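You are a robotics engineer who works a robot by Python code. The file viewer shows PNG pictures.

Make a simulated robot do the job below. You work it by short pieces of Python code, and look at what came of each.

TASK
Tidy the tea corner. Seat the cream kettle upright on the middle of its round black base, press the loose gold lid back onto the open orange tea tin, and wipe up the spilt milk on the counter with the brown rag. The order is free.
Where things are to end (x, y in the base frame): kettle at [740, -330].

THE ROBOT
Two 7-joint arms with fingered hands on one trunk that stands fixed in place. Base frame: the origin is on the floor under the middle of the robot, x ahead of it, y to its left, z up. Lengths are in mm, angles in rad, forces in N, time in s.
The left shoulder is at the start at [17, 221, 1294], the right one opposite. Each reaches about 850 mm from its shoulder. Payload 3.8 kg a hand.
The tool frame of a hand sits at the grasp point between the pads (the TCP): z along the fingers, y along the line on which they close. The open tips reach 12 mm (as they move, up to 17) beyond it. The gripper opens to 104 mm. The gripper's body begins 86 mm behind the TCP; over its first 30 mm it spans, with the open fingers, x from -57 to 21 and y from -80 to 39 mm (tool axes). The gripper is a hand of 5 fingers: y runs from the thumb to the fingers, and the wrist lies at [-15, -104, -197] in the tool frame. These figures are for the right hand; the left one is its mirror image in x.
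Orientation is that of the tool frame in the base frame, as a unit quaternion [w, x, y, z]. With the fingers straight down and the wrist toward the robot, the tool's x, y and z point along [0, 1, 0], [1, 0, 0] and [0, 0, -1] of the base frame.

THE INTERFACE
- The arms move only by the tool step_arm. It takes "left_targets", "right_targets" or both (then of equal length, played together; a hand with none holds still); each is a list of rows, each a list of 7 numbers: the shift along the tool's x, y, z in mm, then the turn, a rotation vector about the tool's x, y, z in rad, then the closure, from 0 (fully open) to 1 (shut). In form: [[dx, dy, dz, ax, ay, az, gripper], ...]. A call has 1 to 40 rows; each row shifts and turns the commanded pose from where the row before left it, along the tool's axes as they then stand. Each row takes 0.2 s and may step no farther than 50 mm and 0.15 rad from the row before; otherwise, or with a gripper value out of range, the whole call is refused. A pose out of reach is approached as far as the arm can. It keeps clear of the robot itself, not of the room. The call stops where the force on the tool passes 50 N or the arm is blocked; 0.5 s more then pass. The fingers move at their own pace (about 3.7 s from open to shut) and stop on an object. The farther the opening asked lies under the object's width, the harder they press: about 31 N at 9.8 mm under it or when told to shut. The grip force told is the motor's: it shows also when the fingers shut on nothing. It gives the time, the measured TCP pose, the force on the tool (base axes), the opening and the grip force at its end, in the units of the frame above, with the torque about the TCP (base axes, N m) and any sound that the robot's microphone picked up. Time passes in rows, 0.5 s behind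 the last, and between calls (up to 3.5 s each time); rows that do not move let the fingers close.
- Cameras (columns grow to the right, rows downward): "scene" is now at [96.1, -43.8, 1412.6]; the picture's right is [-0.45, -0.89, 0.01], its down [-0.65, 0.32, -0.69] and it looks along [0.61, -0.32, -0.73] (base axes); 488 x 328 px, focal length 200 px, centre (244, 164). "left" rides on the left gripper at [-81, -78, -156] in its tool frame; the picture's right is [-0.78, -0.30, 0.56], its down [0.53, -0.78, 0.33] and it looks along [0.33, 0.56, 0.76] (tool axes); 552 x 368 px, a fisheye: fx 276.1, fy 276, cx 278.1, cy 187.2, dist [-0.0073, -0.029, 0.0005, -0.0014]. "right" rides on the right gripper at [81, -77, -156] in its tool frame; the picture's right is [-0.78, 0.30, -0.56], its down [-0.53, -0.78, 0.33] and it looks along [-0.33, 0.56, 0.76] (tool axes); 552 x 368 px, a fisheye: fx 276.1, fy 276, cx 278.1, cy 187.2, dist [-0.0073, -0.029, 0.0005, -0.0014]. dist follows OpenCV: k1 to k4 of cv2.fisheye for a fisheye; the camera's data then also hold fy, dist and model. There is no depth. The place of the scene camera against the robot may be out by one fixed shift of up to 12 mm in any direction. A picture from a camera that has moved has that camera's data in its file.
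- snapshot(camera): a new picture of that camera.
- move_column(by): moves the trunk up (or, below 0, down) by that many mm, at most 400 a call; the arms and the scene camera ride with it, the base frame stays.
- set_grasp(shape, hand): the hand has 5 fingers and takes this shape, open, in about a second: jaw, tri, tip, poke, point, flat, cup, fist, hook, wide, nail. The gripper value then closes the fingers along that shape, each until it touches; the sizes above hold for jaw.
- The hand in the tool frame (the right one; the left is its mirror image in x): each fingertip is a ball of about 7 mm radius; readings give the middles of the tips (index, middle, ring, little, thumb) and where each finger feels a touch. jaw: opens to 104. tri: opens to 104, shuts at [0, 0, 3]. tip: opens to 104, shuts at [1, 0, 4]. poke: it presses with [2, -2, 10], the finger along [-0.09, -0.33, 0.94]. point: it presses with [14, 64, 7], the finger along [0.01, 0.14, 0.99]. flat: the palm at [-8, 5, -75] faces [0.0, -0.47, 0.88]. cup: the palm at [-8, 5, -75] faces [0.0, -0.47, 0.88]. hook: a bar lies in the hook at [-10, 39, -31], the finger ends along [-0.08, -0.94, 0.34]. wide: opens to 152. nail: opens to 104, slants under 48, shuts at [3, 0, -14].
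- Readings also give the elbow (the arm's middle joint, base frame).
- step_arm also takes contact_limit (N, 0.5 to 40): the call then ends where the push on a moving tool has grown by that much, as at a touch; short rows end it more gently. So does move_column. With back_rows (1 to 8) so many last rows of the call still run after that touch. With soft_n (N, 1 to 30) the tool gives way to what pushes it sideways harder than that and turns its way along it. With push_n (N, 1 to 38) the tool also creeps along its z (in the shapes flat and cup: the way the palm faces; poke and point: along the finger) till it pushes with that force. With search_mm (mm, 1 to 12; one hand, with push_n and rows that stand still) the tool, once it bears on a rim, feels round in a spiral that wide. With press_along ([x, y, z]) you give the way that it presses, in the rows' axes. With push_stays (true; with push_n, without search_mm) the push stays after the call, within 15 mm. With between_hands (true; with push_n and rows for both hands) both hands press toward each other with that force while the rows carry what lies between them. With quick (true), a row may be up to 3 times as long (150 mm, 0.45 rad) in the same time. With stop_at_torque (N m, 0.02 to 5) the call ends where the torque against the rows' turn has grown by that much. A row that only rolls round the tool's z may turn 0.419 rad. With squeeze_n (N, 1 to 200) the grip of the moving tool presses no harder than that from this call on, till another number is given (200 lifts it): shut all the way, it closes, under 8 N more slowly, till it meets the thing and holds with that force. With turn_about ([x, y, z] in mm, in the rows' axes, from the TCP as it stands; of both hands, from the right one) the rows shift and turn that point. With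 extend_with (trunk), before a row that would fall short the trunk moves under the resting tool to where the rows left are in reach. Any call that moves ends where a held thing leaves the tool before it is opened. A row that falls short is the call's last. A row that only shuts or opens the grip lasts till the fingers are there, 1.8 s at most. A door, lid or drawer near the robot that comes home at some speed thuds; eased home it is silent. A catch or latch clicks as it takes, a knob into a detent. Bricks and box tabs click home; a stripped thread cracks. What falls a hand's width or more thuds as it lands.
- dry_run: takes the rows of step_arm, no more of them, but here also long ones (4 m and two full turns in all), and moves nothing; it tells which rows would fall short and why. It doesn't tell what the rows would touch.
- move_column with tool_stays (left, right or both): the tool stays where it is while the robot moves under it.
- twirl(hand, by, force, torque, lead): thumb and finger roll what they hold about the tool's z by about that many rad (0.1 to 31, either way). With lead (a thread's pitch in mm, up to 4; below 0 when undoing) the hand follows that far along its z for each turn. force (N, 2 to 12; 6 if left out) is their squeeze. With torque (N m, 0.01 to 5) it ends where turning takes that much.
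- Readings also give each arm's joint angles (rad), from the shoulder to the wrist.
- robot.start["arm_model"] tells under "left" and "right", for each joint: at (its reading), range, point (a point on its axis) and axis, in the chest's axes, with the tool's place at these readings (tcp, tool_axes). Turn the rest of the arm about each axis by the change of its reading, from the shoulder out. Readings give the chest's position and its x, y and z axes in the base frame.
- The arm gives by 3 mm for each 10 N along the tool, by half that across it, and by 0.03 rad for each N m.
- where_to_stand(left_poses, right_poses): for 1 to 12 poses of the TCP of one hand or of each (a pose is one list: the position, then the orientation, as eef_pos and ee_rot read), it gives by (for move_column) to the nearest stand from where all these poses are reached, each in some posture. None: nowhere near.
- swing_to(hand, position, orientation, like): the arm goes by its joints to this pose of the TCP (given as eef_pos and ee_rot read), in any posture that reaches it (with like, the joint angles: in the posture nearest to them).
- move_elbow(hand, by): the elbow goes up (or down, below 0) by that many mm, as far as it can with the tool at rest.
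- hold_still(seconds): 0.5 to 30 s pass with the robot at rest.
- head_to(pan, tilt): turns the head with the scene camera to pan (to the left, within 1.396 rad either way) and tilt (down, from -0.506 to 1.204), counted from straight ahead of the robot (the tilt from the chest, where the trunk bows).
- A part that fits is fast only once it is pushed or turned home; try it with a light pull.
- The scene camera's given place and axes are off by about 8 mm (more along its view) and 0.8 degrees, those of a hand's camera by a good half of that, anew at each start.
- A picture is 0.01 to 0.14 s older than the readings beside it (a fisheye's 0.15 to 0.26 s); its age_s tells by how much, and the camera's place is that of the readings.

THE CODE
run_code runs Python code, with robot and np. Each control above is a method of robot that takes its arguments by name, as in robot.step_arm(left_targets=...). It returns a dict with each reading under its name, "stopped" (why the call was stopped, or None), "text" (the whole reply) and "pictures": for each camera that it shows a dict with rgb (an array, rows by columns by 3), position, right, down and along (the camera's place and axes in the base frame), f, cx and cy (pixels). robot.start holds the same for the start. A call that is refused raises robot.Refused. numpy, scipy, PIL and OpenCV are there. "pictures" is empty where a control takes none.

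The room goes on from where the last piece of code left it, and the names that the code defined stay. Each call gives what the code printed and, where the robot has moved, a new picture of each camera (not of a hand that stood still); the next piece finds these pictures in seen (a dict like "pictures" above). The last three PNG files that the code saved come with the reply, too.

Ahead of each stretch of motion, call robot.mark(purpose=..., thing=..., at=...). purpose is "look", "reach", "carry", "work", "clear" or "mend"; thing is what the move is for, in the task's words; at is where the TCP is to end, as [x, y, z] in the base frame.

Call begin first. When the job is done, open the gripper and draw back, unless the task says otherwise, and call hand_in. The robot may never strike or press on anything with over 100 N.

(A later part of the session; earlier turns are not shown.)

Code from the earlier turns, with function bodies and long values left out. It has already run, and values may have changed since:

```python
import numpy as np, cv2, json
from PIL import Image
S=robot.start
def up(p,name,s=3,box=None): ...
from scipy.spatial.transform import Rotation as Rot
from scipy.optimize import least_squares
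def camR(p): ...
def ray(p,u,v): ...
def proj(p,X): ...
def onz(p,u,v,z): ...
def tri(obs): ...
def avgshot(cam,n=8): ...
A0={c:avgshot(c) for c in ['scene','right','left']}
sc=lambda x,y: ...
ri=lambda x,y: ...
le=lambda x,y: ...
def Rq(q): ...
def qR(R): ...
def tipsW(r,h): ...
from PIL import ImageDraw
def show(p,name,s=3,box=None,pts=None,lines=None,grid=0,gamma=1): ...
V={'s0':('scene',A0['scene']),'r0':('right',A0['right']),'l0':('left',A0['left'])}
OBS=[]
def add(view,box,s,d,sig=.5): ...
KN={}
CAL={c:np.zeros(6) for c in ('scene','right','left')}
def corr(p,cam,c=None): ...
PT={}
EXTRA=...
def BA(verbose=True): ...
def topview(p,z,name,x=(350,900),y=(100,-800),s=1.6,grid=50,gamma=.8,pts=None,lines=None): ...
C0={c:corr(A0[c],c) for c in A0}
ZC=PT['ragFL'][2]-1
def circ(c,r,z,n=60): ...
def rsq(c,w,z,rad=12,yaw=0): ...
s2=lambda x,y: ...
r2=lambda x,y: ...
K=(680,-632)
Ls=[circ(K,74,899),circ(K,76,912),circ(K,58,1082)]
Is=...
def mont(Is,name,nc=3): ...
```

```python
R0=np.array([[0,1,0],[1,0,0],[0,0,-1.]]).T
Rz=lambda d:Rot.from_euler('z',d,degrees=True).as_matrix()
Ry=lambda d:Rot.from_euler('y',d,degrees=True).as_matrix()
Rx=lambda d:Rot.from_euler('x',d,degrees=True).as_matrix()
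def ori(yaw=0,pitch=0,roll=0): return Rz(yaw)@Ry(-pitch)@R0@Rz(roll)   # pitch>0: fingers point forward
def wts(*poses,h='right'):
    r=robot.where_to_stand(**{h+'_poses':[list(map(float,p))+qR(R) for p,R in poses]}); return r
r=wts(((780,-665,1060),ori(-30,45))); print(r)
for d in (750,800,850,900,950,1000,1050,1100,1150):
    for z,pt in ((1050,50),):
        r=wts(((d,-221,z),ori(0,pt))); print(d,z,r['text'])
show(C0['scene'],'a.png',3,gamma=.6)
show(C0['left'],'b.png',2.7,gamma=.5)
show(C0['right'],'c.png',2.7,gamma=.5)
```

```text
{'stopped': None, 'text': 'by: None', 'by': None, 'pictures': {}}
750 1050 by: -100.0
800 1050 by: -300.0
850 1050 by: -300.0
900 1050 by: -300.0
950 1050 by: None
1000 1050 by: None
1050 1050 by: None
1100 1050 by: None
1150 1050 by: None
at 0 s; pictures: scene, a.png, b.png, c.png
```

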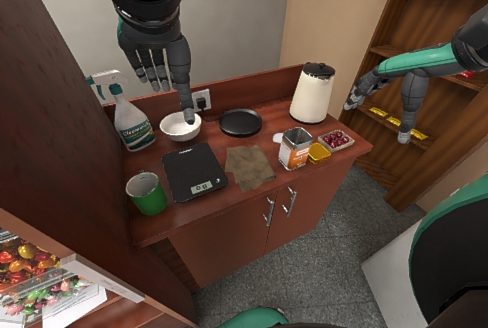

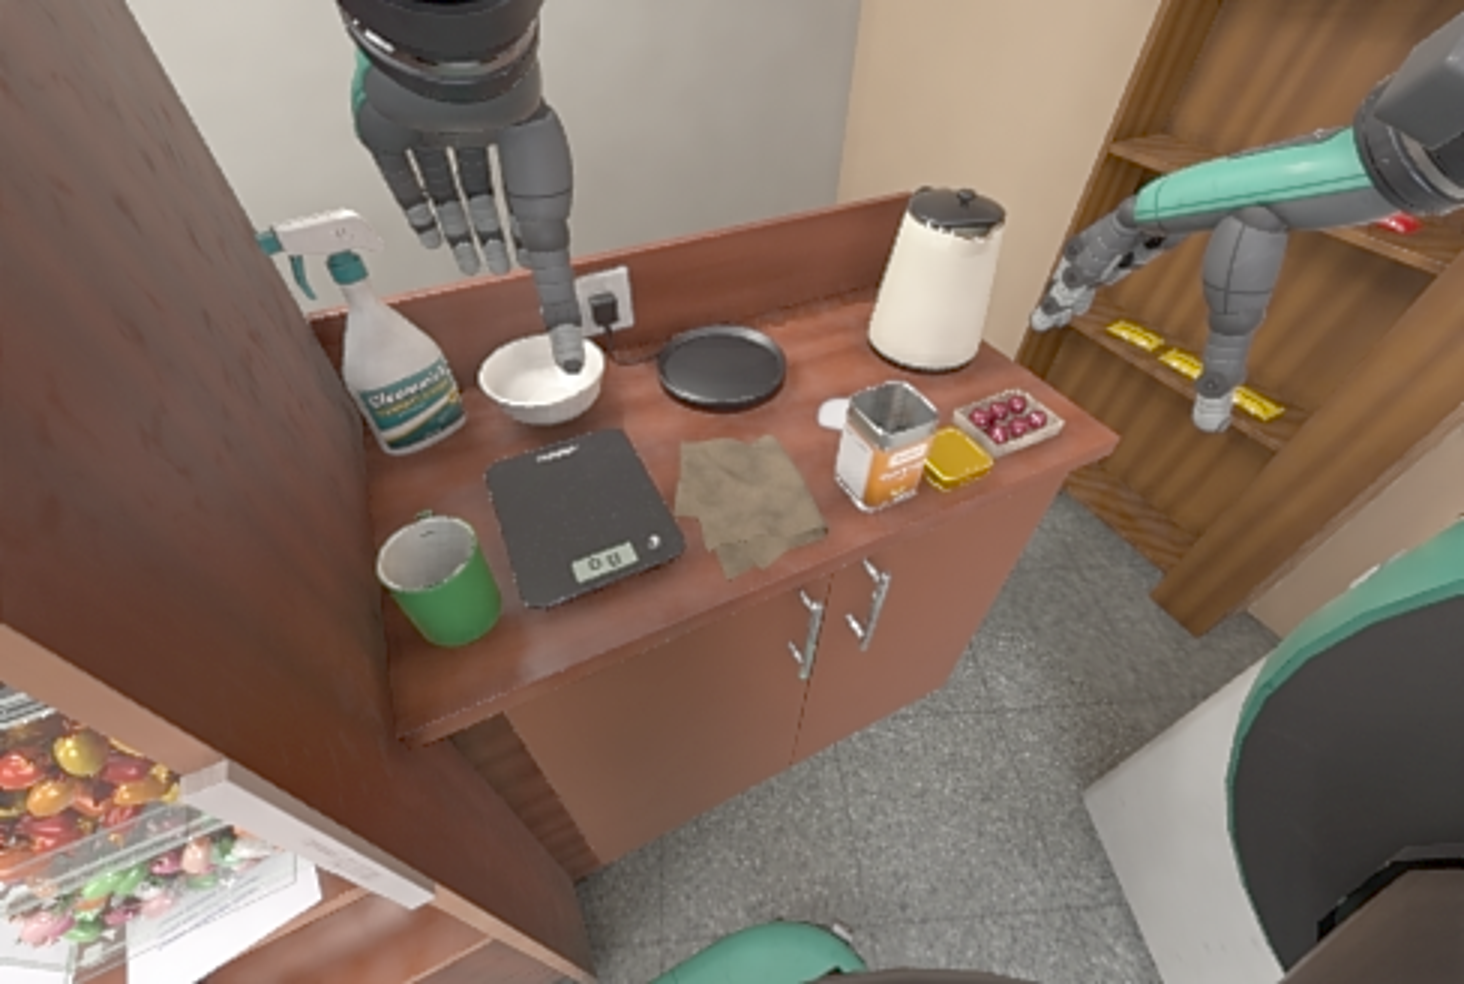

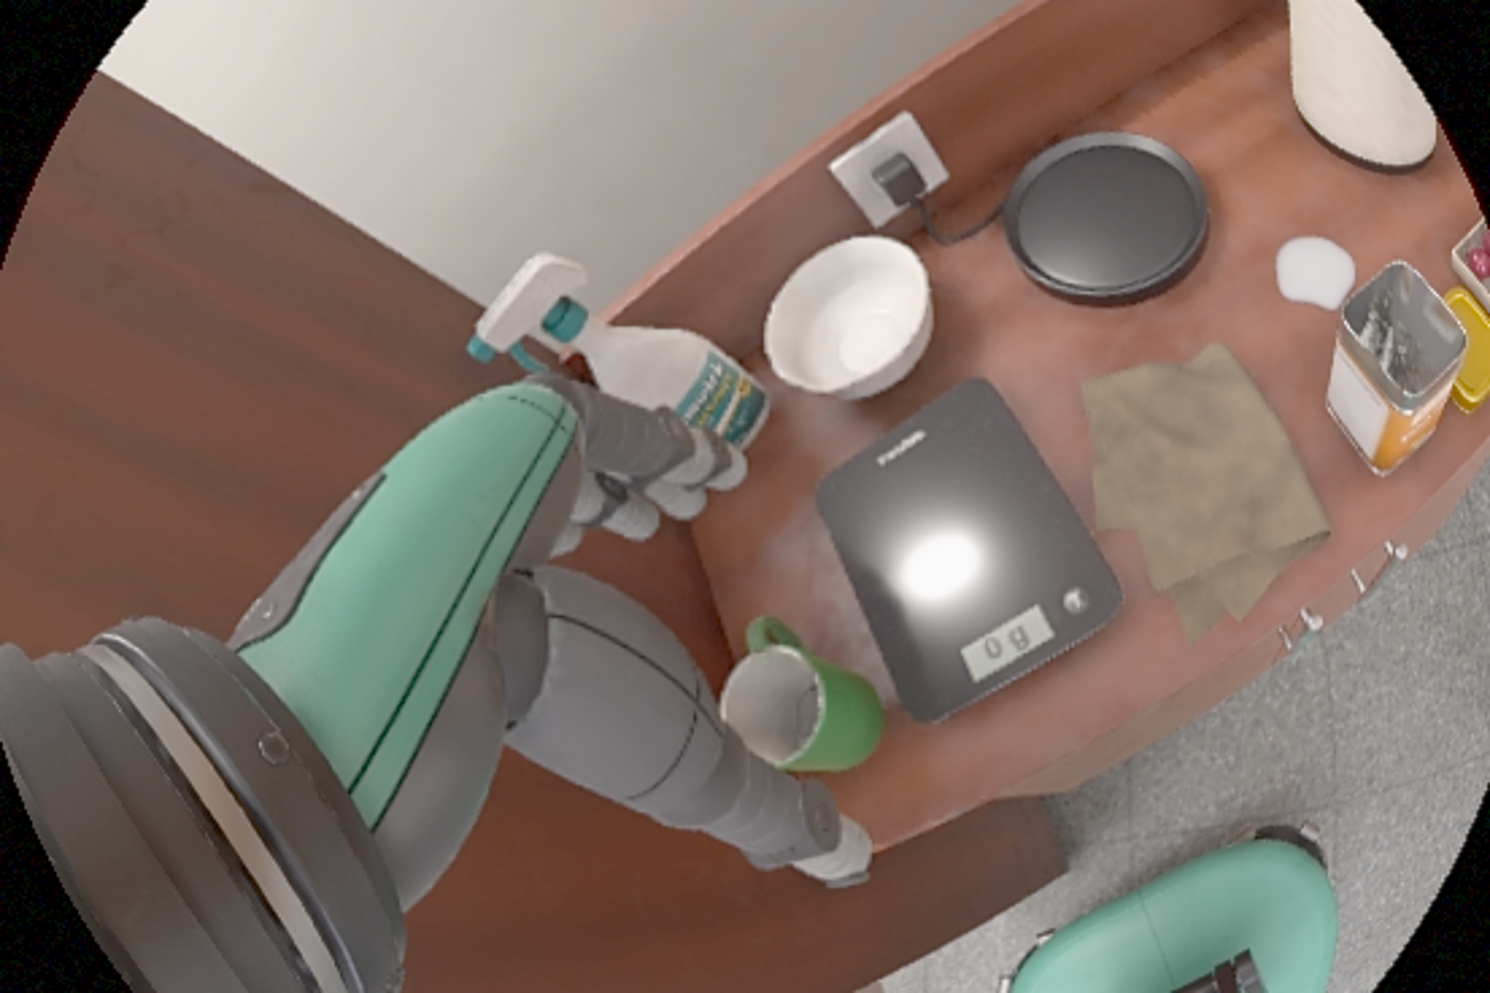

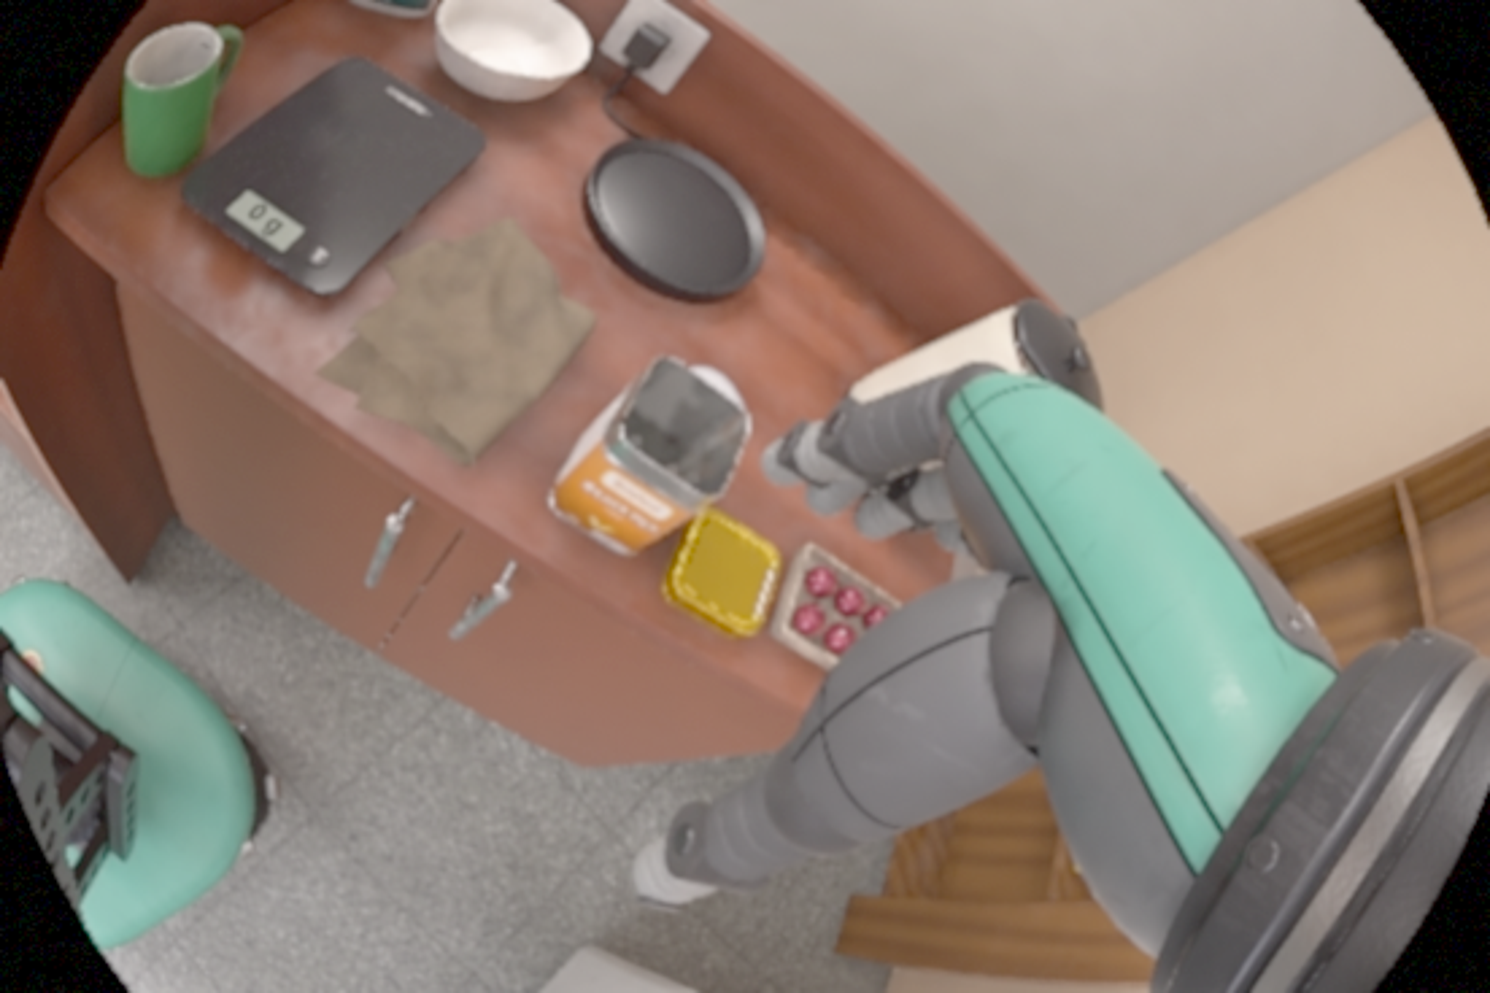

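```python
import time
print('cab floor corner',onz(C0['left'],1068/2.7,873/2.7,0),onz(C0['right'],130/2.7,584/2.7,0))
print('counter corner',onz(C0['scene'],396/3,740/3,899),onz(C0['right'],46/2.7,195/2.7,899))
def ony(p,u,v,y):
    o,d=ray(p,u,v); return o+d*(y-o[1])/d[1]
def onx(p,u,v,x):
    o,d=ray(p,u,v); return o+d*(x-o[0])/d[0]
print([ony(C0['scene'],a/3,b/3,122) for a,b in [(0,623),(225,760),(597,982),(130,0)]])
print('splash top',onx(C0['scene'],700/3,237/3,870))
print('white thing',[onz(C0['scene'],1087/3,795/3,z) for z in (0,400,800)],[onz(C0['right'],585/2.7,948/2.7,z) for z in (0,400,800)])
print('shelf',onz(C0['scene'],1150/3,597/3,0))
AM=S['arm_model']
def fk(q,h='right',full=False):
    m=AM[h]; R=np.eye(3);t=np.zeros(3);P=[]
    for i in range(7):
        p=np.array(m['point'][i]);a=np.array(m['axis'][i]);a=a/np.linalg.norm(a)
        P.append(R@p+t)
        Ri=Rot.from_rotvec(a*(q[i]-m['at'][i])).as_matrix()
        t=t+R@(p-Ri@p);R=R@Ri
    T=R@np.array(m['tcp'])+t; A=R@np.array(m['tool_axes']).T
    return (T,A,np.array(P)) if full else (T,A)
T,A,P=fk(AM['right']['at'],full=True); print('wrist pts in tool',(P[5]-T)@A,(P[6]-T)@A, np.array(AM['right']['axis'][6])@A)
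t0=time.time()
def probe(x,z,pt): return wts(((x,-221,z),ori(0,pt)))['by']
for z,pt in ((1300,62),(1050,55),(800,35)):
    print(z,[(x,probe(x,z,pt)) for x in range(740,980,20)],time.time()-t0)
```

```text
cab floor corner [294.74 136.12   0.  ] [302.98 126.63   0.  ]
counter corner [394.9  130.28 899.  ] [398.25 117.99 899.  ]
[array([ 287.46,  122.  , 1243.83]), array([ 285.03,  122.  , 1132.82]), array([270.77, 122.  , 132.42]), array([ 845.37,  122.  , 1318.78])]
splash top [ 870.   -361.47 1031.25]
white thing [array([ 123.64, -916.96,    0.  ]), array([ 118.81, -665.45,  400.  ]), array([ 113.99, -413.94,  800.  ])] [array([ 126.72, -912.47,    0.  ]), array([ 150.16, -732.51,  400.  ]), array([ 173.59, -552.56,  800.  ])]
shelf [  413.13 -1481.46     0.  ]
wrist pts in tool [ -14.96 -104.44 -197.27] [ -14.95  -71.36 -153.39] [-0.   0.6  0.8]
1300 [(740, 0.0), (760, -100.0), (780, -100.0), (800, -100.0), (820, -100.0), (840, -100.0), (860, None), (880, None), (900, None), (920, None), (940, None), (960, None)] 1.5576450824737549
1050 [(740, -100.0), (760, -200.0), (780, -200.0), (800, -300.0), (820, -300.0), (840, -300.0), (860, -300.0), (880, -300.0), (900, -300.0), (920, None), (940, None), (960, None)] 3.031100273132324
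800 [(740, -200.0), (760, -300.0), (780, -300.0), (800, -300.0), (820, -300.0), (840, -300.0), (860, -300.0), (880, -300.0), (900, -300.0), (920, None), (940, None), (960, None)] 4.427810907363892
at 0 s; pictures: scene
```

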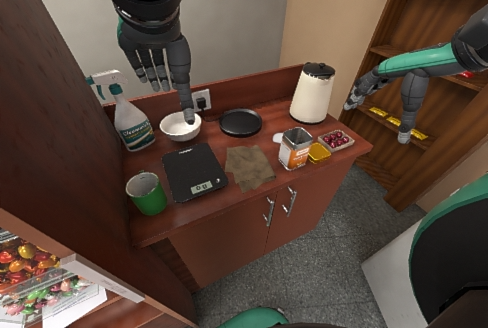

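```python
WT=np.array([-15,-104.4,-197.3])
def probeW(x,z):
    ang=np.degrees(np.arctan2(z-1100,550)); R=ori(0,55+ang)
    return wts((np.array([x,-221,z])-R@WT,R))['by']
bd={}
for z in range(650,1700,100):
    cache={}
    def pr(x):
        if x not in cache: cache[x]=probeW(x,z)
        return cache[x]
    def rec(a,b):
        if pr(a)==pr(b): return
        if b-a<=4: bd.setdefault(pr(a),[]).append(((a+b)/2,z)); return
        m=(a+b)//2; rec(a,m); rec(m,b)
    rec(300,812)
for k,v in bd.items():
    v=np.array(v); 
    if len(v)>=3:
        s=least_squares(lambda c:np.hypot(v[:,0]-c[0],v[:,1]-c[1])-c[2],[0,1200,600]); print(k,s.x,s.fun,v.tolist())
    else: print(k,v.tolist())
```

```text
-200.0 [-235.87 1262.48  848.14] [-11.54  11.26  14.72   5.03 -10.85 -34.45  25.83] [[334.0, 650.0], [454.0, 750.0], [522.0, 850.0], [558.0, 950.0], [574.0, 1050.0], [570.0, 1150.0], [638.0, 1250.0]]
-300.0 [116.16 954.88 594.27] [-0.22  0.01  0.89 -0.41 -0.75  0.49] [[626.0, 650.0], [674.0, 750.0], [702.0, 850.0], [710.0, 950.0], [702.0, 1050.0], [678.0, 1150.0]]
-100.0 [  36.04 1188.66  504.97] [-0.45  0.84  0.39 -1.52  0.73] [[410.0, 850.0], [482.0, 950.0], [522.0, 1050.0], [538.0, 1150.0], [538.0, 1250.0]]
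0.0 [   3.41 1388.59  567.85] [ 14.16  -1.02 -18.72 -34.93  35.97  17.96   2.07 -15.49] [[386.0, 950.0], [458.0, 1050.0], [498.0, 1150.0], [518.0, 1250.0], [606.0, 1350.0], [586.0, 1450.0], [550.0, 1550.0], [490.0, 1650.0]]
at 0 s; pictures: scene
```

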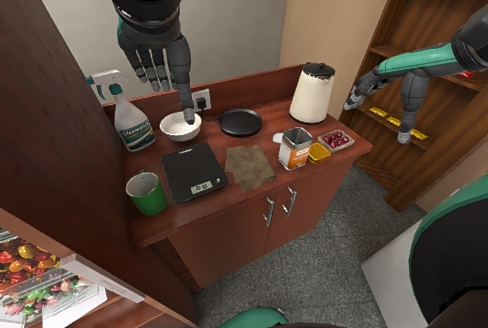

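```python
print(ony(C0['left'],97/2.7,68/2.7,122),ony(C0['left'],2,110,122))
robot.mark(purpose='look',thing='clearance between the left arm and the tall cabinet',at=[424,-72,1235])
r=robot.head_to(pan=0.95,tilt=0.1)
print(r['text'])
p=avgshot('scene',4); H1=corr(p,'scene')
show(H1,'a.png',3,gamma=.7,pts=[r['left_elbow']],lines=[np.array([[287,122,z] for z in range(1000,1800,50)])])
```

```text
[ 856.28  122.   1547.34] [ 621.33  122.   1479.46]
time: 1.9
left_eef_pos: [424.3, -72.2, 1234.9]
left_ee_rot: [-0.001, 0.707, 0.707, 0.0]
left_contact_force: [0.0, 0.4, 0.9]
left_ft_torque: [0.0, -0.04, -0.03]
left_opening: 103.5
left_grip_force: 0.2
left_shape: jaw
left_fingertips: [[-6.1, 57.7, 2.9], [12.0, 59.3, 4.6], [28.3, 60.8, 0.3], [42.5, 57.2, -19.0], [0.3, -58.4, 2.8]]
left_joint angles: [2.454, 0.178, -1.972, 1.792, -1.433, 1.176, -1.597]
left_elbow: [214.1, 247.6, 1507.2]
right_eef_pos: [280.4, -388.7, 1192.6]
right_ee_rot: [0.0, 0.707, 0.707, 0.0]
right_contact_force: [0.2, -0.1, -0.1]
right_ft_torque: [0.01, -0.03, 0.0]
right_opening: 103.6
right_grip_force: 0.1
right_shape: jaw
right_fingertips: [[5.9, 57.6, 3.1], [-11.2, 58.8, 3.9], [-28.7, 58.6, 0.3], [-43.6, 57.0, -19.7], [0.1, -58.8, 1.9]]
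right_joint angles: [-0.555, 0.955, 1.246, 2.48, 1.417, -1.703, 0.314]
right_elbow: [-56.1, -475.6, 1168.7]
trunk travel left (down, up): [-365.0, 91.0]
chest position: [-23.7, -0.7, 1295.0]
chest axes: [[0.9997, 0.0, -0.0234], [0.0, 1.0, 0.0001], [0.0234, -0.0001, 0.9997]]
head pan, tilt: [0.951, 0.098]
at 2 s; pictures: scene, a.png
```

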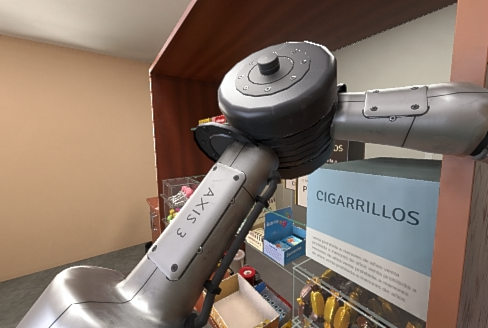

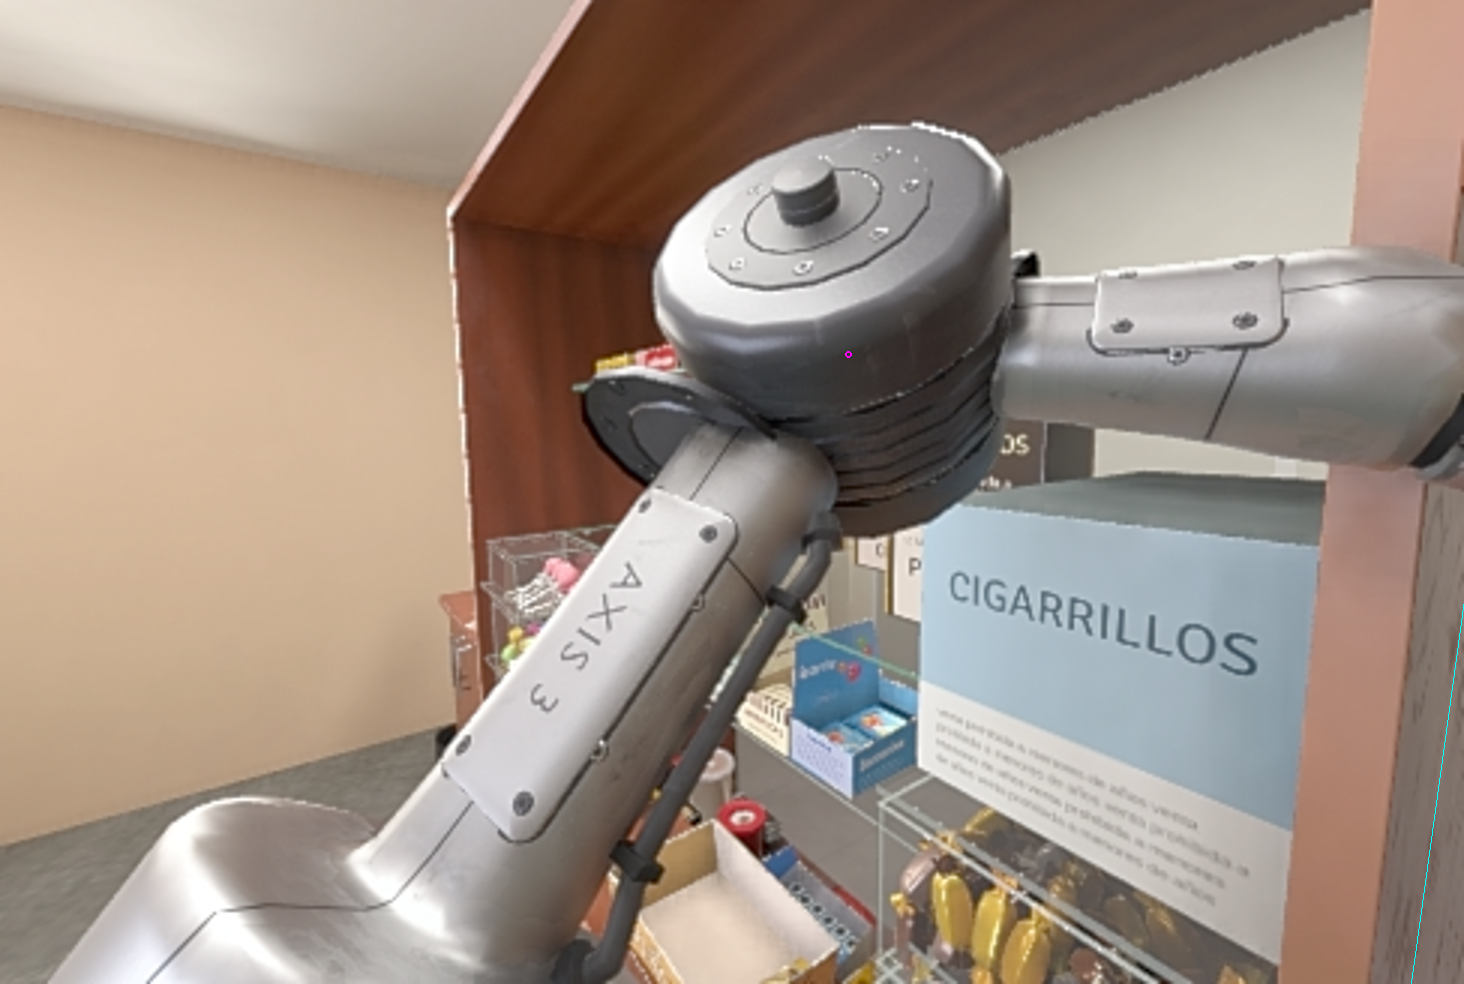

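```python
for pp in (p,H1):
    print([ony(pp,a/3,b/3,131) for a,b in [(1460,150),(1365,980)]],[onx(pp,a/3,b/3,298) for a,b in [(1460,150),(1365,980),(1285,980)]])
print(p['position'])
def chest(r): return np.array(r['chest position'],float),np.array(r['chest axes'],float).T
cp,cR=chest(S)
print(cp+cR@fk(S['left_joint angles'],'left')[0],cp+cR.T@fk(S['left_joint angles'],'left')[0],S['left_eef_pos'])
def fkW(q,h,ch):
    T,A,P=fk(q,h,True); return ch[0]+ch[1]@T,ch[1]@A,ch[0]+P@ch[1].T
def ik(pos,R,q0,h,ch,wq=3.):
    rg=np.array(AM[h]['range']); q0=np.clip(q0,rg[:,0]+1e-3,rg[:,1]-1e-3)
    def f(q):
        T,A,P=fkW(q,h,ch); return np.r_[T-pos,300*Rot.from_matrix(R.T@A).as_rotvec(),wq*(q-q0)]
    s=least_squares(f,q0,bounds=(rg[:,0],rg[:,1])); return s.x,np.linalg.norm(s.fun[:6])
CT={}
for h in('left','right'):
    R=Rq(S[h+'_ee_rot']); CT[h]=(R.T@(C0[h]['position']-S[h+'_eef_pos']),R.T@camR(C0[h]))
def vcam(h,T,A):
    q=dict(C0[h]); q['position']=T+A@CT[h][0]; q['right'],q['down'],q['along']=(A@CT[h][1]).T; return q
q0=np.array(S['left_joint angles'])
tg=np.array([[472,-402,1005],[458,-497,918],[592,-440,899],[740,-331,915],[740,-331,1130],[678,-633,1110],[678,-633,900],[520,-250,900]])
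def rep(q,ch=(cp,cR)):
    T,A,P=fkW(q,'left',ch)
    seg=np.linspace(P[3],P[5],40); d=np.hypot(np.maximum(298-seg[:,0],0),np.maximum(131-seg[:,1],0)).min()
    c=vcam('left',T,A)
    print(q,'tcp',T,'elb',P[3],'wr',P[5],'d',round(d),'cam',c['position'],c['along']); print('   ',proj(c,tg).round().astype(int).tolist())
    return T,A,P
rep(q0)
for dq in ([.3,0],[.3,.15],[.25,.25]):
    q=q0.copy(); q[:2]+=dq; T,A,P=fkW(q,'left',(cp,cR))
    for yaw,pt in((-45,0),(-60,0)):
        R=ori(yaw,pt); qq,e=ik(P[5]-R@(WT*[-1,1,1]),R,q,'left',(cp,cR)); 
        s=least_squares(lambda w:Rot.from_matrix(R.T@fkW(np.r_[q[:4],w],'left',(cp,cR))[1]).as_rotvec(),q[4:]); rep(np.r_[q[:4],s.x])
```

```text
[array([ 483.33,  131.  , 1598.04]), array([ 471.34,  131.  , 1219.28])] [array([ 298.  ,  113.58, 1548.38]), array([ 298.  ,  114.21, 1338.29]), array([ 298.  ,  129.57, 1325.73])]
[array([ 284.7 ,  131.  , 1543.74]), array([ 302.91,  131.  , 1327.08])] [array([ 298.  ,  132.44, 1547.27]), array([ 298.  ,  130.51, 1330.47]), array([ 298.  ,  146.24, 1317.17])]
[  77.9   92.9 1489.4]
[ 424.02  -73.03 1236.13] [ 426.28  -73.04 1257.15] [424.4, -72.2, 1234.9]
[ 2.45  0.18 -1.97  1.79 -1.43  1.18 -1.6 ] tcp [ 424.02  -73.03 1236.13] elb [ 215.7   245.51 1508.2 ] wr [ 319.38  -57.96 1433.19] d 41 cam [ 343.54 -154.32 1396.15] [ 0.56  0.33 -0.76]
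    [[520, 122], [543, 129], [486, 101], [409, 79], [379, 3], [497, -24], [506, 43], [441, 176]]
[ 2.75  0.18 -1.97  1.79 -0.82  0.8  -2.52] tcp [ 327.99 -142.41 1319.37] elb [ 143.58  245.51 1557.58] wr [ 264.76  -57.98 1516.57] d 101 cam [ 213.65 -143.12 1479.43] [ 0.63 -0.16 -0.76]
    [[352, 129], [378, 114], [330, 134], [271, 161], [219, 125], [286, 33], [323, 79], [332, 205]]
[ 2.75  0.18 -1.97  1.79 -0.62  0.73 -2.87] tcp [ 303.97 -155.9  1319.38] elb [ 143.58  245.51 1557.58] wr [ 264.75  -57.98 1516.58] d 101 cam [ 193.35 -126.99 1479.44] [ 0.57 -0.32 -0.76]
    [[311, 152], [335, 133], [292, 162], [242, 200], [185, 173], [234, 74], [276, 112], [308, 230]]
[ 2.75  0.33 -1.97  1.79 -0.8   0.91 -2.64] tcp [ 343.26  -93.99 1354.41] elb [ 140.78  288.9  1551.16] wr [ 280.03   -9.57 1551.61] d 76 cam [ 228.92  -94.7  1514.47] [ 0.63 -0.16 -0.76]
    [[369, 119], [391, 107], [344, 125], [288, 152], [241, 115], [303, 29], [335, 74], [348, 192]]
[ 2.75  0.33 -1.97  1.79 -0.61  0.85 -2.97] tcp [ 319.24 -107.48 1354.42] elb [ 140.78  288.9  1551.16] wr [ 280.02   -9.57 1551.62] d 76 cam [ 208.62  -78.58 1514.48] [ 0.57 -0.32 -0.76]
    [[325, 139], [345, 124], [305, 152], [256, 189], [204, 160], [249, 67], [288, 105], [321, 214]]
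[ 2.7   0.43 -1.97  1.79 -0.85  0.96 -2.7 ] tcp [ 365.26  -58.77 1359.96] elb [ 149.8   317.04 1537.23] wr [ 302.02   25.65 1557.16] d 45 cam [ 250.92  -59.48 1520.02] [ 0.63 -0.16 -0.76]
    [[381, 108], [401, 98], [355, 116], [298, 143], [254, 103], [314, 22], [344, 67], [361, 182]]
[ 2.7   0.43 -1.97  1.79 -0.66  0.91 -3.03] tcp [ 341.24  -72.26 1359.97] elb [ 149.8   317.04 1537.23] wr [ 302.02   25.65 1557.17] d 45 cam [ 230.62  -43.36 1520.03] [ 0.57 -0.32 -0.76]
    [[335, 127], [354, 113], [313, 141], [265, 178], [214, 147], [258, 58], [295, 96], [331, 201]]
at 2 s; pictures: none, as the robot has not moved
```

```python
q=q0.copy(); q[:2]+=[.33,.12]; R=ori(-35,0)
s=least_squares(lambda w:Rot.from_matrix(R.T@fkW(np.r_[q[:4],w],'left',(cp,cR))[1]).as_rotvec(),q[4:]); qL=np.r_[q[:4],s.x]
T,A,P=rep(qL)
def st(r,h='right'):
    global LAST; LAST=r
    print('t',r['time'],'stop',r['stopped'],'pos',r[h+'_eef_pos'],'q',r[h+'_ee_rot'],'F',r[h+'_contact_force'],'T',r[h+'_ft_torque'],'open',r[h+'_opening'],'grip',r[h+'_grip_force'])
    print('   j',r[h+'_joint angles'],'elb',r[h+'_elbow'],'chest',r['chest position'],'Lelb',r['left_elbow'])
    ex={k:v for k,v in r.items() if k not in S}
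    if ex: print('   ',ex)
robot.mark(purpose='clear',thing='left arm away from the tall cabinet, so the trunk can bow',at=[float(v) for v in T])
r=robot.swing_to(hand='left',position=[float(v) for v in T],orientation=qR(R),like=[float(v) for v in qL]); st(r,'left')
robot.mark(purpose='look',thing='tea corner',at=[280,-389,1193])
r=robot.head_to(pan=-0.6,tilt=0.6); st(r)
```

```text
[ 2.78  0.3  -1.97  1.79 -0.88  0.96 -2.42] tcp [ 346.5   -91.86 1355.66] elb [ 133.73  280.32 1556.56] wr [ 269.57  -19.7  1552.85] d 88 cam [ 234.03 -112.42 1515.71] [ 0.65 -0.05 -0.76]
    [[395, 114], [419, 104], [369, 115], [309, 133], [266, 91], [340, 13], [367, 62], [364, 184]]
t 3.5 stop None pos [346.5, -91.8, 1355.6] q [0.001, 0.888, 0.46, 0.001] F [-0.6, -0.7, -0.1] T [0.0, 0.0, -0.05] open 103.7 grip 0.1
   j [2.733, 0.318, -1.915, 1.792, -0.946, 0.998, -2.381] elb [146.6, 287.0, 1550.4] chest [-23.7, 0.5, 1294.8] Lelb [146.6, 287.0, 1550.4]
t 5.5 stop None pos [280.3, -388.6, 1192.6] q [0.0, 0.707, 0.707, 0.0] F [0.3, 0.2, 0.6] T [0.0, 0.01, 0.02] open 103.6 grip 0.0
   j [-0.553, 0.955, 1.246, 2.48, 1.421, -1.705, 0.316] elb [-56.9, -475.0, 1165.8] chest [-24.0, 0.5, 1294.9] Lelb [146.6, 287.0, 1550.4]
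at 6 s; pictures: scene, left
```

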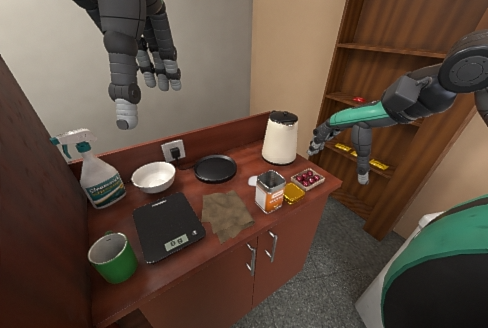

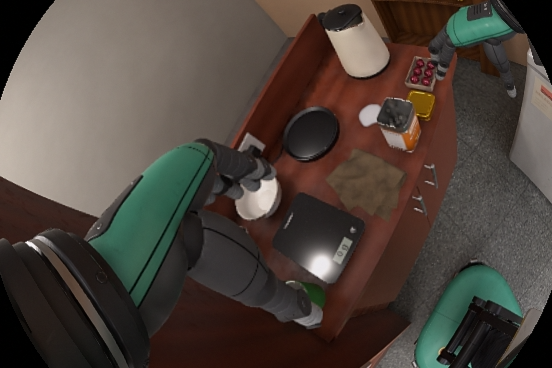

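```python
V['l1']=('left',avgshot('left')); V['s1']=('scene',avgshot('scene')); R1=LAST
cv=lambda k:corr(V[k][1],V[k][0])
show(cv('l1'),'a.png',7,(270,0,460,170),gamma=.7,lines=[rsq((473,-403),74,1005),rsq((458,-497),78,918),circ((678,-633),59,1090),circ((739,-331),88,914)])
def chfor(by):
    sx=np.interp(by,[-300,-200,-100,0],[116,70,36,17]); sz=np.interp(by,[-300,-200,-100,0],[955,1078,1189,1294]); Rc=Ry(-by*0.07)
    return np.array([sx,0,sz])-Rc@[39.9,0,0],Rc
poses={'lid':((458,-488,913),ori(0,0)),'tin':((473,-393,1030),ori(0,0)),'rag':((525,-245,912),ori(0,0)),'milk':((570,-440,912),ori(0,-15)),'milk2':((620,-470,912),ori(0,0)),
'pre':((560,-650,1060),ori(10,90,-90)),'ket':((678,-633,1050),ori(10,90,-90)),'ketup':((678,-633,1110),ori(10,90,-90)),'place':((740,-331,1066),ori(0,90,-90))}
print(ori(10,90,-90).T,ori(10,90,90).T)
for k in ('pre','ket','ketup','place'): poses[k]=(poses[k][0],ori(10 if k!='place' else 0,90,90))
for by in (-100,-150):
    ch=chfor(by); q=np.array(LAST['right_joint angles']); pp=(np.array(LAST['right_eef_pos']),R0)
    for k,(pos,R) in poses.items():
        rv=Rot.from_matrix(pp[1].T@R).as_rotvec()
        for t in np.linspace(.2,1,5): q,e=ik(pp[0]+(np.array(pos)-pp[0])*t,pp[1]@Rot.from_rotvec(rv*t).as_matrix(),q,'right',ch)
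        pp=(np.array(pos),R); T,A,P=fkW(q,'right',ch)
        print(by,k,q,round(e,1),'elb',P[3].round(),'wr',P[5].round(),round(np.linalg.norm(P[5]-P[1])))
```

```text
[[-0.    0.   -1.  ]
 [-0.17  0.98  0.  ]
 [ 0.98  0.17 -0.  ]] [[ 0.    0.    1.  ]
 [ 0.17 -0.98  0.  ]
 [ 0.98  0.17 -0.  ]]
-100 lid [-0.61  1.37  0.62  1.8   1.31 -0.85  0.15] 0.0 elb [  26. -510. 1142.] wr [ 354. -503. 1110.] 432
-100 tin [-0.51  1.54  0.76  2.01  1.32 -1.11  0.47] 0.0 elb [  59. -514. 1185.] wr [ 369. -408. 1227.] 383
-100 rag [-0.96  2.13  0.76  1.96  0.98 -0.77  1.25] 0.0 elb [ 198. -458. 1250.] wr [ 421. -260. 1109.] 395
-100 milk [-1.13  2.12  0.88  1.23  1.83 -0.87  0.12] 0.0 elb [ 205. -458. 1225.] wr [ 520. -455. 1130.] 541
-100 milk2 [-1.15  2.13  0.82  1.15  1.94 -0.55  0.  ] 0.0 elb [ 207. -458. 1220.] wr [ 516. -485. 1109.] 553
-100 pre [-1.15  1.53  0.87  1.48  2.33  0.53  0.91] 0.0 elb [  52. -514. 1174.] wr [ 348. -581. 1045.] 498
-100 ket [-1.15  2.18  0.36  1.01  2.59  0.65  1.39] 0.1 elb [ 212. -455. 1214.] wr [ 466. -564. 1035.] 571
-100 ketup [-0.93  2.13  0.31  1.11  2.63  0.57  1.25] 0.0 elb [ 191. -464. 1246.] wr [ 466. -564. 1095.] 558
-100 place [-1.15  2.29  0.69  1.56  2.86  1.14  0.77] 103.2 elb [ 240. -428. 1228.] wr [ 485. -317. 1037.] 484
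-150 lid [-0.59  1.29  0.85  1.89  1.33 -1.04  0.12] 0.0 elb [  26. -508. 1078.] wr [ 354. -503. 1110.] 413
-150 tin [-0.49  1.52  0.97  2.03  1.4  -1.27  0.44] 0.0 elb [  72. -514. 1131.] wr [ 369. -408. 1227.] 379
-150 rag [-0.83  2.01  0.86  2.06  1.09 -0.92  1.11] 0.0 elb [ 187. -475. 1195.] wr [ 421. -260. 1109.] 370
-150 milk [-0.94  2.03  0.93  1.34  1.75 -1.01  0.17] 0.0 elb [ 196. -473. 1183.] wr [ 520. -455. 1130.] 522
-150 milk2 [-1.01  2.    0.96  1.28  1.74 -0.72  0.1 ] 0.0 elb [ 192. -477. 1170.] wr [ 516. -485. 1109.] 533
-150 pre [-1.12  1.4   1.1   1.61  2.57  0.4   0.55] 0.0 elb [  33. -513. 1114.] wr [ 348. -581. 1045.] 474
-150 ket [-1.15  1.87  0.94  1.2   2.58  0.48  0.84] 0.0 elb [ 162. -493. 1142.] wr [ 466. -564. 1035.] 546
-150 ketup [-0.96  1.83  0.9   1.25  2.82  0.41  0.55] 0.0 elb [ 149. -497. 1157.] wr [ 466. -564. 1095.] 538
-150 place [-1.15  2.22  0.89  1.61  2.86  1.21  0.59] 87.9 elb [ 248. -439. 1162.] wr [ 504. -296. 1011.] 473
at 6 s; pictures: a.png
```

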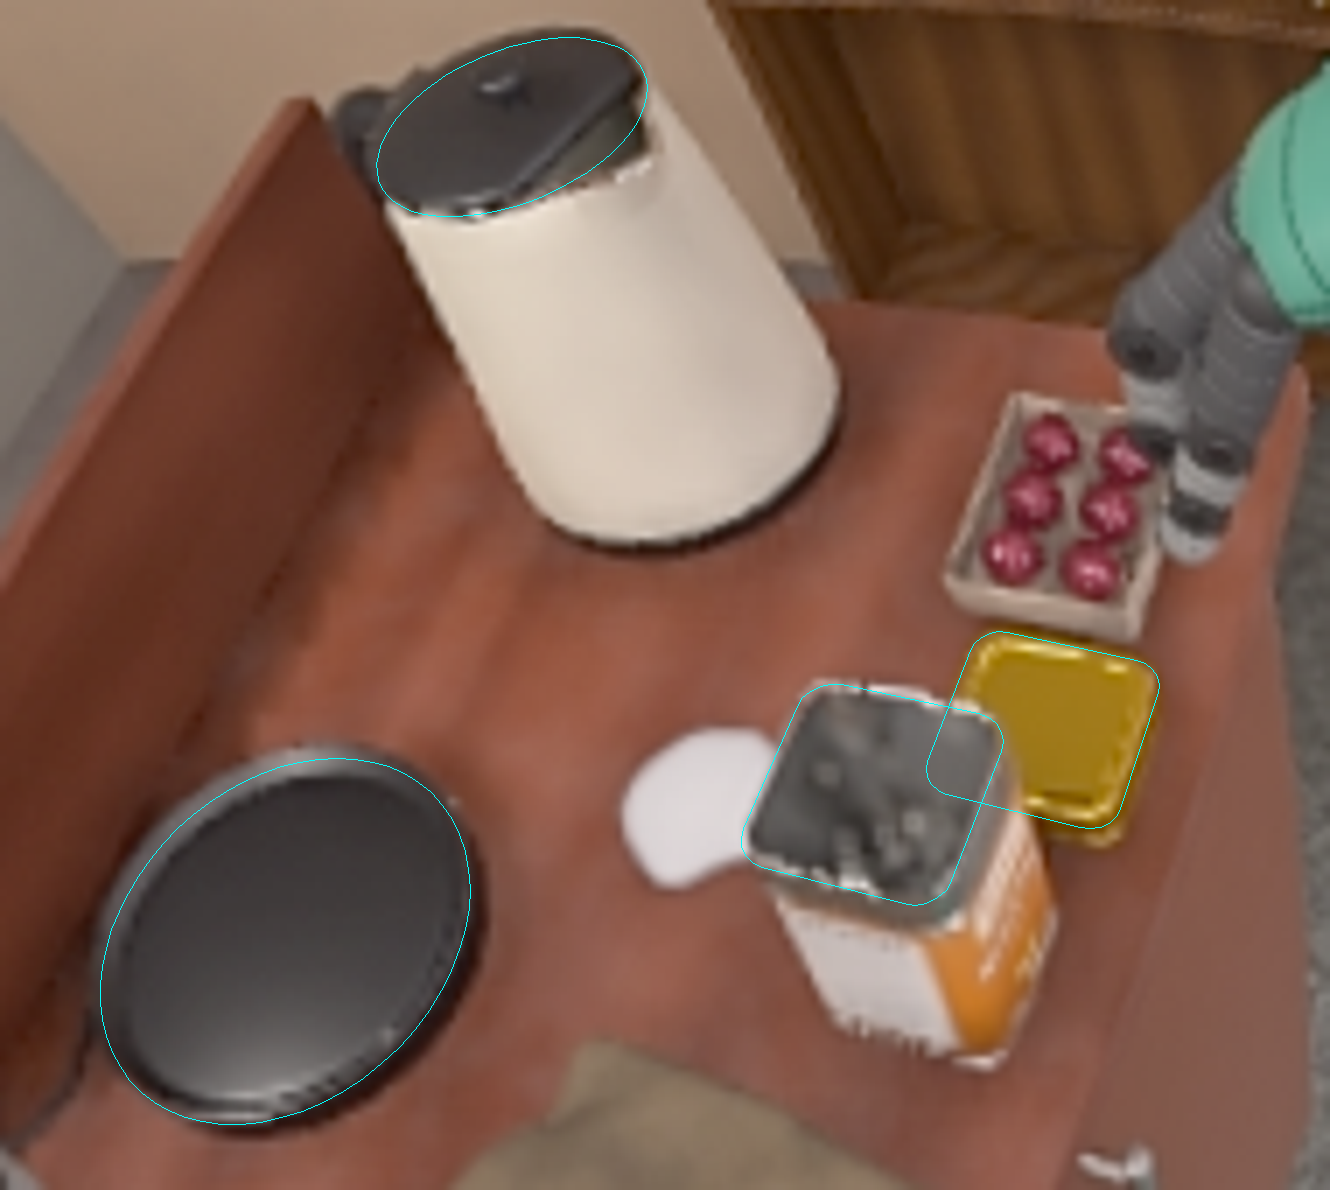

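```python
def scan(pos,R,ch,q2s=(-.2,.1,.4,.7,1.0,1.25),q0=None):
    out=[];rg=np.array(AM['right']['range'])
    for q2 in q2s:
        best=None
        for seed in ([.6,q2,.3,1.5,1.4,-1.,.3],[.8,q2,.3,1.2,0,-.5,0],[.8,q2,-.5,1.2,1.,-.5,1.5],[.8,q2,1.2,1.2,2,.5,1]):
            def f(q):
                T,A,P=fkW(q,'right',ch); return np.r_[T-pos,300*Rot.from_matrix(R.T@A).as_rotvec(),100*(q[1]-q2)]
            s=least_squares(f,seed,bounds=(rg[:,0],rg[:,1]),max_nfev=40)
            if np.linalg.norm(s.fun)<1 and not any(np.abs(s.x-o).max()<.05 for o in out):
                out.append(s.x); print('    ',s.x,fkW(s.x,'right',ch)[2][3].round())
ch=chfor(-130)
for k in ('lid','rag','milk','pre','ket','place'):
    print(k); scan(*poses[k],ch)
```

```text
lid
     [ 1.21 -0.2   1.24  1.86 -0.46 -1.78 -1.32] [ 304. -190. 1019.]
     [ 1.95 -0.2   1.9   1.86  2.1   1.33  1.35] [ 333. -190. 1212.]
     [ 0.71  0.1   0.83  1.86  0.14 -1.87 -0.79] [ 215. -272.  921.]
     [2.45 0.1  2.31 1.86 1.73 0.84 1.15] [ 276. -272. 1332.]
     [ 0.44  0.4   0.64  1.86  0.54 -1.74 -0.44] [ 141. -351.  910.]
     [2.73 0.4  2.5  1.86 1.42 0.47 1.15] [ 208. -351. 1364.]
     [ 0.21  0.7   0.53  1.86  0.84 -1.54 -0.19] [  82. -421.  944.]
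     [-0.05  1.    0.49  1.86  1.08 -1.29 -0.01] [  42. -474. 1008.]
     [-0.41  1.25  0.64  1.86  1.26 -1.04  0.1 ] [  26. -504. 1080.]
rag
     [ 0.55 -0.2   0.22  2.03 -0.13 -1.73 -0.29] [ 182. -169.  901.]
     [ 0.5   0.1   0.06  2.03  0.12 -1.73 -0.01] [ 173. -252.  893.]
     [ 0.51  0.4  -0.09  2.03  0.35 -1.67  0.25] [ 167. -332.  912.]
     [ 0.58  0.7  -0.29  2.03  0.57 -1.55  0.5 ] [ 165. -403.  958.]
     [ 0.8   1.   -0.63  2.03  0.76 -1.36  0.74] [ 169. -457. 1032.]
milk
     [ 1.45 -0.2   1.25  1.3  -0.91 -1.54 -1.01] [ 329. -190. 1084.]
     [ 1.9  -0.2   1.89  1.3   1.69  1.17  1.98] [ 336. -190. 1196.]
     [ 1.05  0.1   0.61  1.3  -0.21 -1.78 -0.63] [ 286. -267.  994.]
     [ 0.91  0.4   0.24  1.3   0.27 -1.77 -0.33] [ 249. -341.  981.]
     [ 0.89  0.7  -0.11  1.3   0.7  -1.64 -0.09] [ 218. -407. 1007.]
     [ 1.06  1.   -0.64  1.3   1.11 -1.41  0.09] [ 197. -457. 1068.]
pre
     [ 0.93  0.1   1.18  1.56  0.59 -0.91  0.43] [ 256. -277.  958.]
     [ 0.48  0.4   0.79  1.56  0.73 -0.61  0.98] [ 148. -354.  915.]
     [ 0.19  0.7   0.59  1.56  0.62 -0.39  1.54] [  78. -422.  944.]
     [-0.07  1.    0.47  1.56  0.08 -0.27  2.48] [  39. -474. 1007.]
     [-0.37  1.25  0.48  1.56  2.67  0.32  0.21] [  29. -502. 1075.]
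ket
     [ 1.23  0.1   1.26  1.13  0.5  -0.66  0.13] [ 303. -278. 1026.]
     [ 0.82  0.4   0.61  1.13  0.63 -0.41  0.88] [ 226. -350.  963.]
     [ 0.67  0.7   0.2   1.13  0.37 -0.25  1.69] [ 178. -414.  978.]
     [ 0.68  1.   -0.25  1.13 -0.29 -0.24  2.84] [ 152. -463. 1028.]
     [ 1.17  1.25 -1.17  1.13  2.52  0.38  0.56] [ 152. -490. 1103.]
place
     [ 0.78 -0.2   0.23  1.43 -1.16 -0.6   2.31] [ 238. -170.  940.]
     [ 0.78 -0.2   0.23  1.43  1.98  0.6  -0.83] [ 238. -170.  940.]
     [ 0.76  0.1  -0.09  1.43 -0.97 -0.84  2.51] [ 236. -248.  933.]
     [ 0.76  0.1  -0.09  1.43  2.18  0.84 -0.63] [ 236. -248.  933.]
     [ 0.85  0.4  -0.44  1.43 -0.74 -1.05  2.73] [ 241. -323.  961.]
     [ 0.85  0.4  -0.44  1.43  2.4   1.05 -0.41] [ 241. -323.  961.]
     [ 1.16  0.7  -1.04  1.43  2.73  1.25 -0.08] [ 257. -390. 1040.]
at 6 s; pictures: none, as the robot has not moved
```

```python
from scipy.spatial.transform import Slerp
from scipy.ndimage import gaussian_filter1d
def cur(h='right'): return np.array(LAST[h+'_eef_pos'],float),Rq(LAST[h+'_ee_rot'])
GRIP=0.
def path(wps,step=35,astep=.11,start=None,smooth=0,ease=True,g0=None):
    """wps: (pos,R,grip). returns list of poses, corners rounded by smooth mm"""
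    p0,Ra=start or cur(); W=[(p0,Ra,GRIP if g0 is None else g0)]
    for w in wps: W.append((np.array(w[0],float),w[1] if w[1] is not None else W[-1][1],w[2] if len(w)>2 else W[-1][2]))
    s=[0]
    for a,b in zip(W,W[1:]): s.append(s[-1]+max(np.linalg.norm(b[0]-a[0]),Rot.from_matrix(a[1].T@b[1]).magnitude()/astep*step,1e-3))
    s=np.array(s); N=int(s[-1]*2)+2; u=np.linspace(0,s[-1],N)
    P=np.array([np.interp(u,s,[w[0][i] for w in W]) for i in range(3)]).T
    if smooth:
        Pp=np.pad(P,((N-1,N-1),(0,0)),mode='reflect',reflect_type='odd'); P=gaussian_filter1d(Pp,smooth*2,axis=0)[N-1:2*N-1]
    n=max(1,int(np.ceil(s[-1]/step)))
    v=np.ones(n)
    if ease and n>=2: v=np.r_[.55,np.ones(n-1),.6,.3]
    t=np.minimum(np.cumsum(v)/v.sum()*s[-1],s[-1])
    Rs=Slerp(s,Rot.from_matrix([w[1] for w in W]))(t).as_matrix()
    return [(np.array([np.interp(x,u,P[:,i]) for i in range(3)]),R,float(np.interp(x,s,[w[2] for w in W]))) for x,R in zip(t,Rs)]
def torows(ps,start=None):
    p,R=start or cur(); rows=[]
    for q,Q,g in ps:
        rows.append([float(v) for v in np.r_[R.T@(q-p),Rot.from_matrix(R.T@Q).as_rotvec(),np.clip(g,0,1)]]); p,R=q,Q
    return rows
def run(rows,**kw):
    global GRIP
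    r=robot.step_arm(right_targets=rows,**kw); GRIP=rows[-1][6]; st(r); return r
def go(wps,step=35,astep=.11,smooth=0,ease=True,dry=False,hold=0,**kw):
    rows=torows(path(wps,step,astep,smooth=smooth,ease=ease)); rows+=[[0]*6+[rows[-1][6]]]*hold
    if dry: print(len(rows),robot.dry_run(right_targets=rows)['text']); return
    return run(rows,**kw)
go([((452,-488,1145),R0)],dry=True)
robot.mark(purpose='reach',thing='gold lid',at=[458,-488,913])
r=go([((452,-488,1145),R0)])
if not r['stopped']:
    r=robot.move_column(by=-130); st(r); st(r,'left'); print(r['chest axes'])
```

```text
8 every row is in reach
right fingertips at the last pose, as now bent (base frame): [[510.0, -481.0, 1142.0], [511.0, -498.0, 1141.0], [511.0, -515.0, 1145.0], [509.0, -530.0, 1164.0], [393.0, -487.0, 1143.0]]
t 7.6 stop None pos [453.3, -486.6, 1146.3] q [-0.001, 0.707, 0.707, -0.001] F [-0.8, 0.9, 1.0] T [-0.01, 0.04, -0.01] open 103.7 grip 0.1
   j [-0.56, 1.457, 0.792, 1.78, 1.435, -1.154, 0.14] elb [28.1, -512.6, 1272.5] chest [-22.1, 0.1, 1295.9] Lelb [143.8, 282.8, 1550.4]
    {"right joints allow a turn about the tool's z of": [3.316, -2.094]}
t 9.8 stop None pos [448.2, -485.9, 1019.3] q [0.002, 0.707, 0.707, 0.001] F [0.3, -0.8, -0.4] T [0.02, 0.0, 0.03] open 103.7 grip 0.0
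   j [0.019, 1.154, 0.585, 1.876, 1.218, -1.464, 0.063] elb [61.2, -496.5, 1050.9] chest [3.5, 2.3, 1162.4] Lelb [273.8, 294.6, 1326.8]
    {'the left forearm leant on something, up to 26 N': ''}
t 9.8 stop None pos [340.2, -90.3, 1228.2] q [0.002, 0.887, 0.462, 0.004] F [0.8, 0.0, -0.1] T [-0.02, 0.01, -0.01] open 103.7 grip 0.2
   j [2.307, 0.353, -1.306, 1.852, -1.429, 1.475, -2.128] elb [273.8, 294.6, 1326.8] chest [3.5, 2.3, 1162.4] Lelb [273.8, 294.6, 1326.8]
    {'the left forearm leant on something, up to 26 N': ''}
[[0.9921, 0.0004, -0.1252], [-0.0005, 1.0, -0.0012], [0.1252, 0.0012, 0.9921]]
at 10 s; pictures: scene, right, left
```

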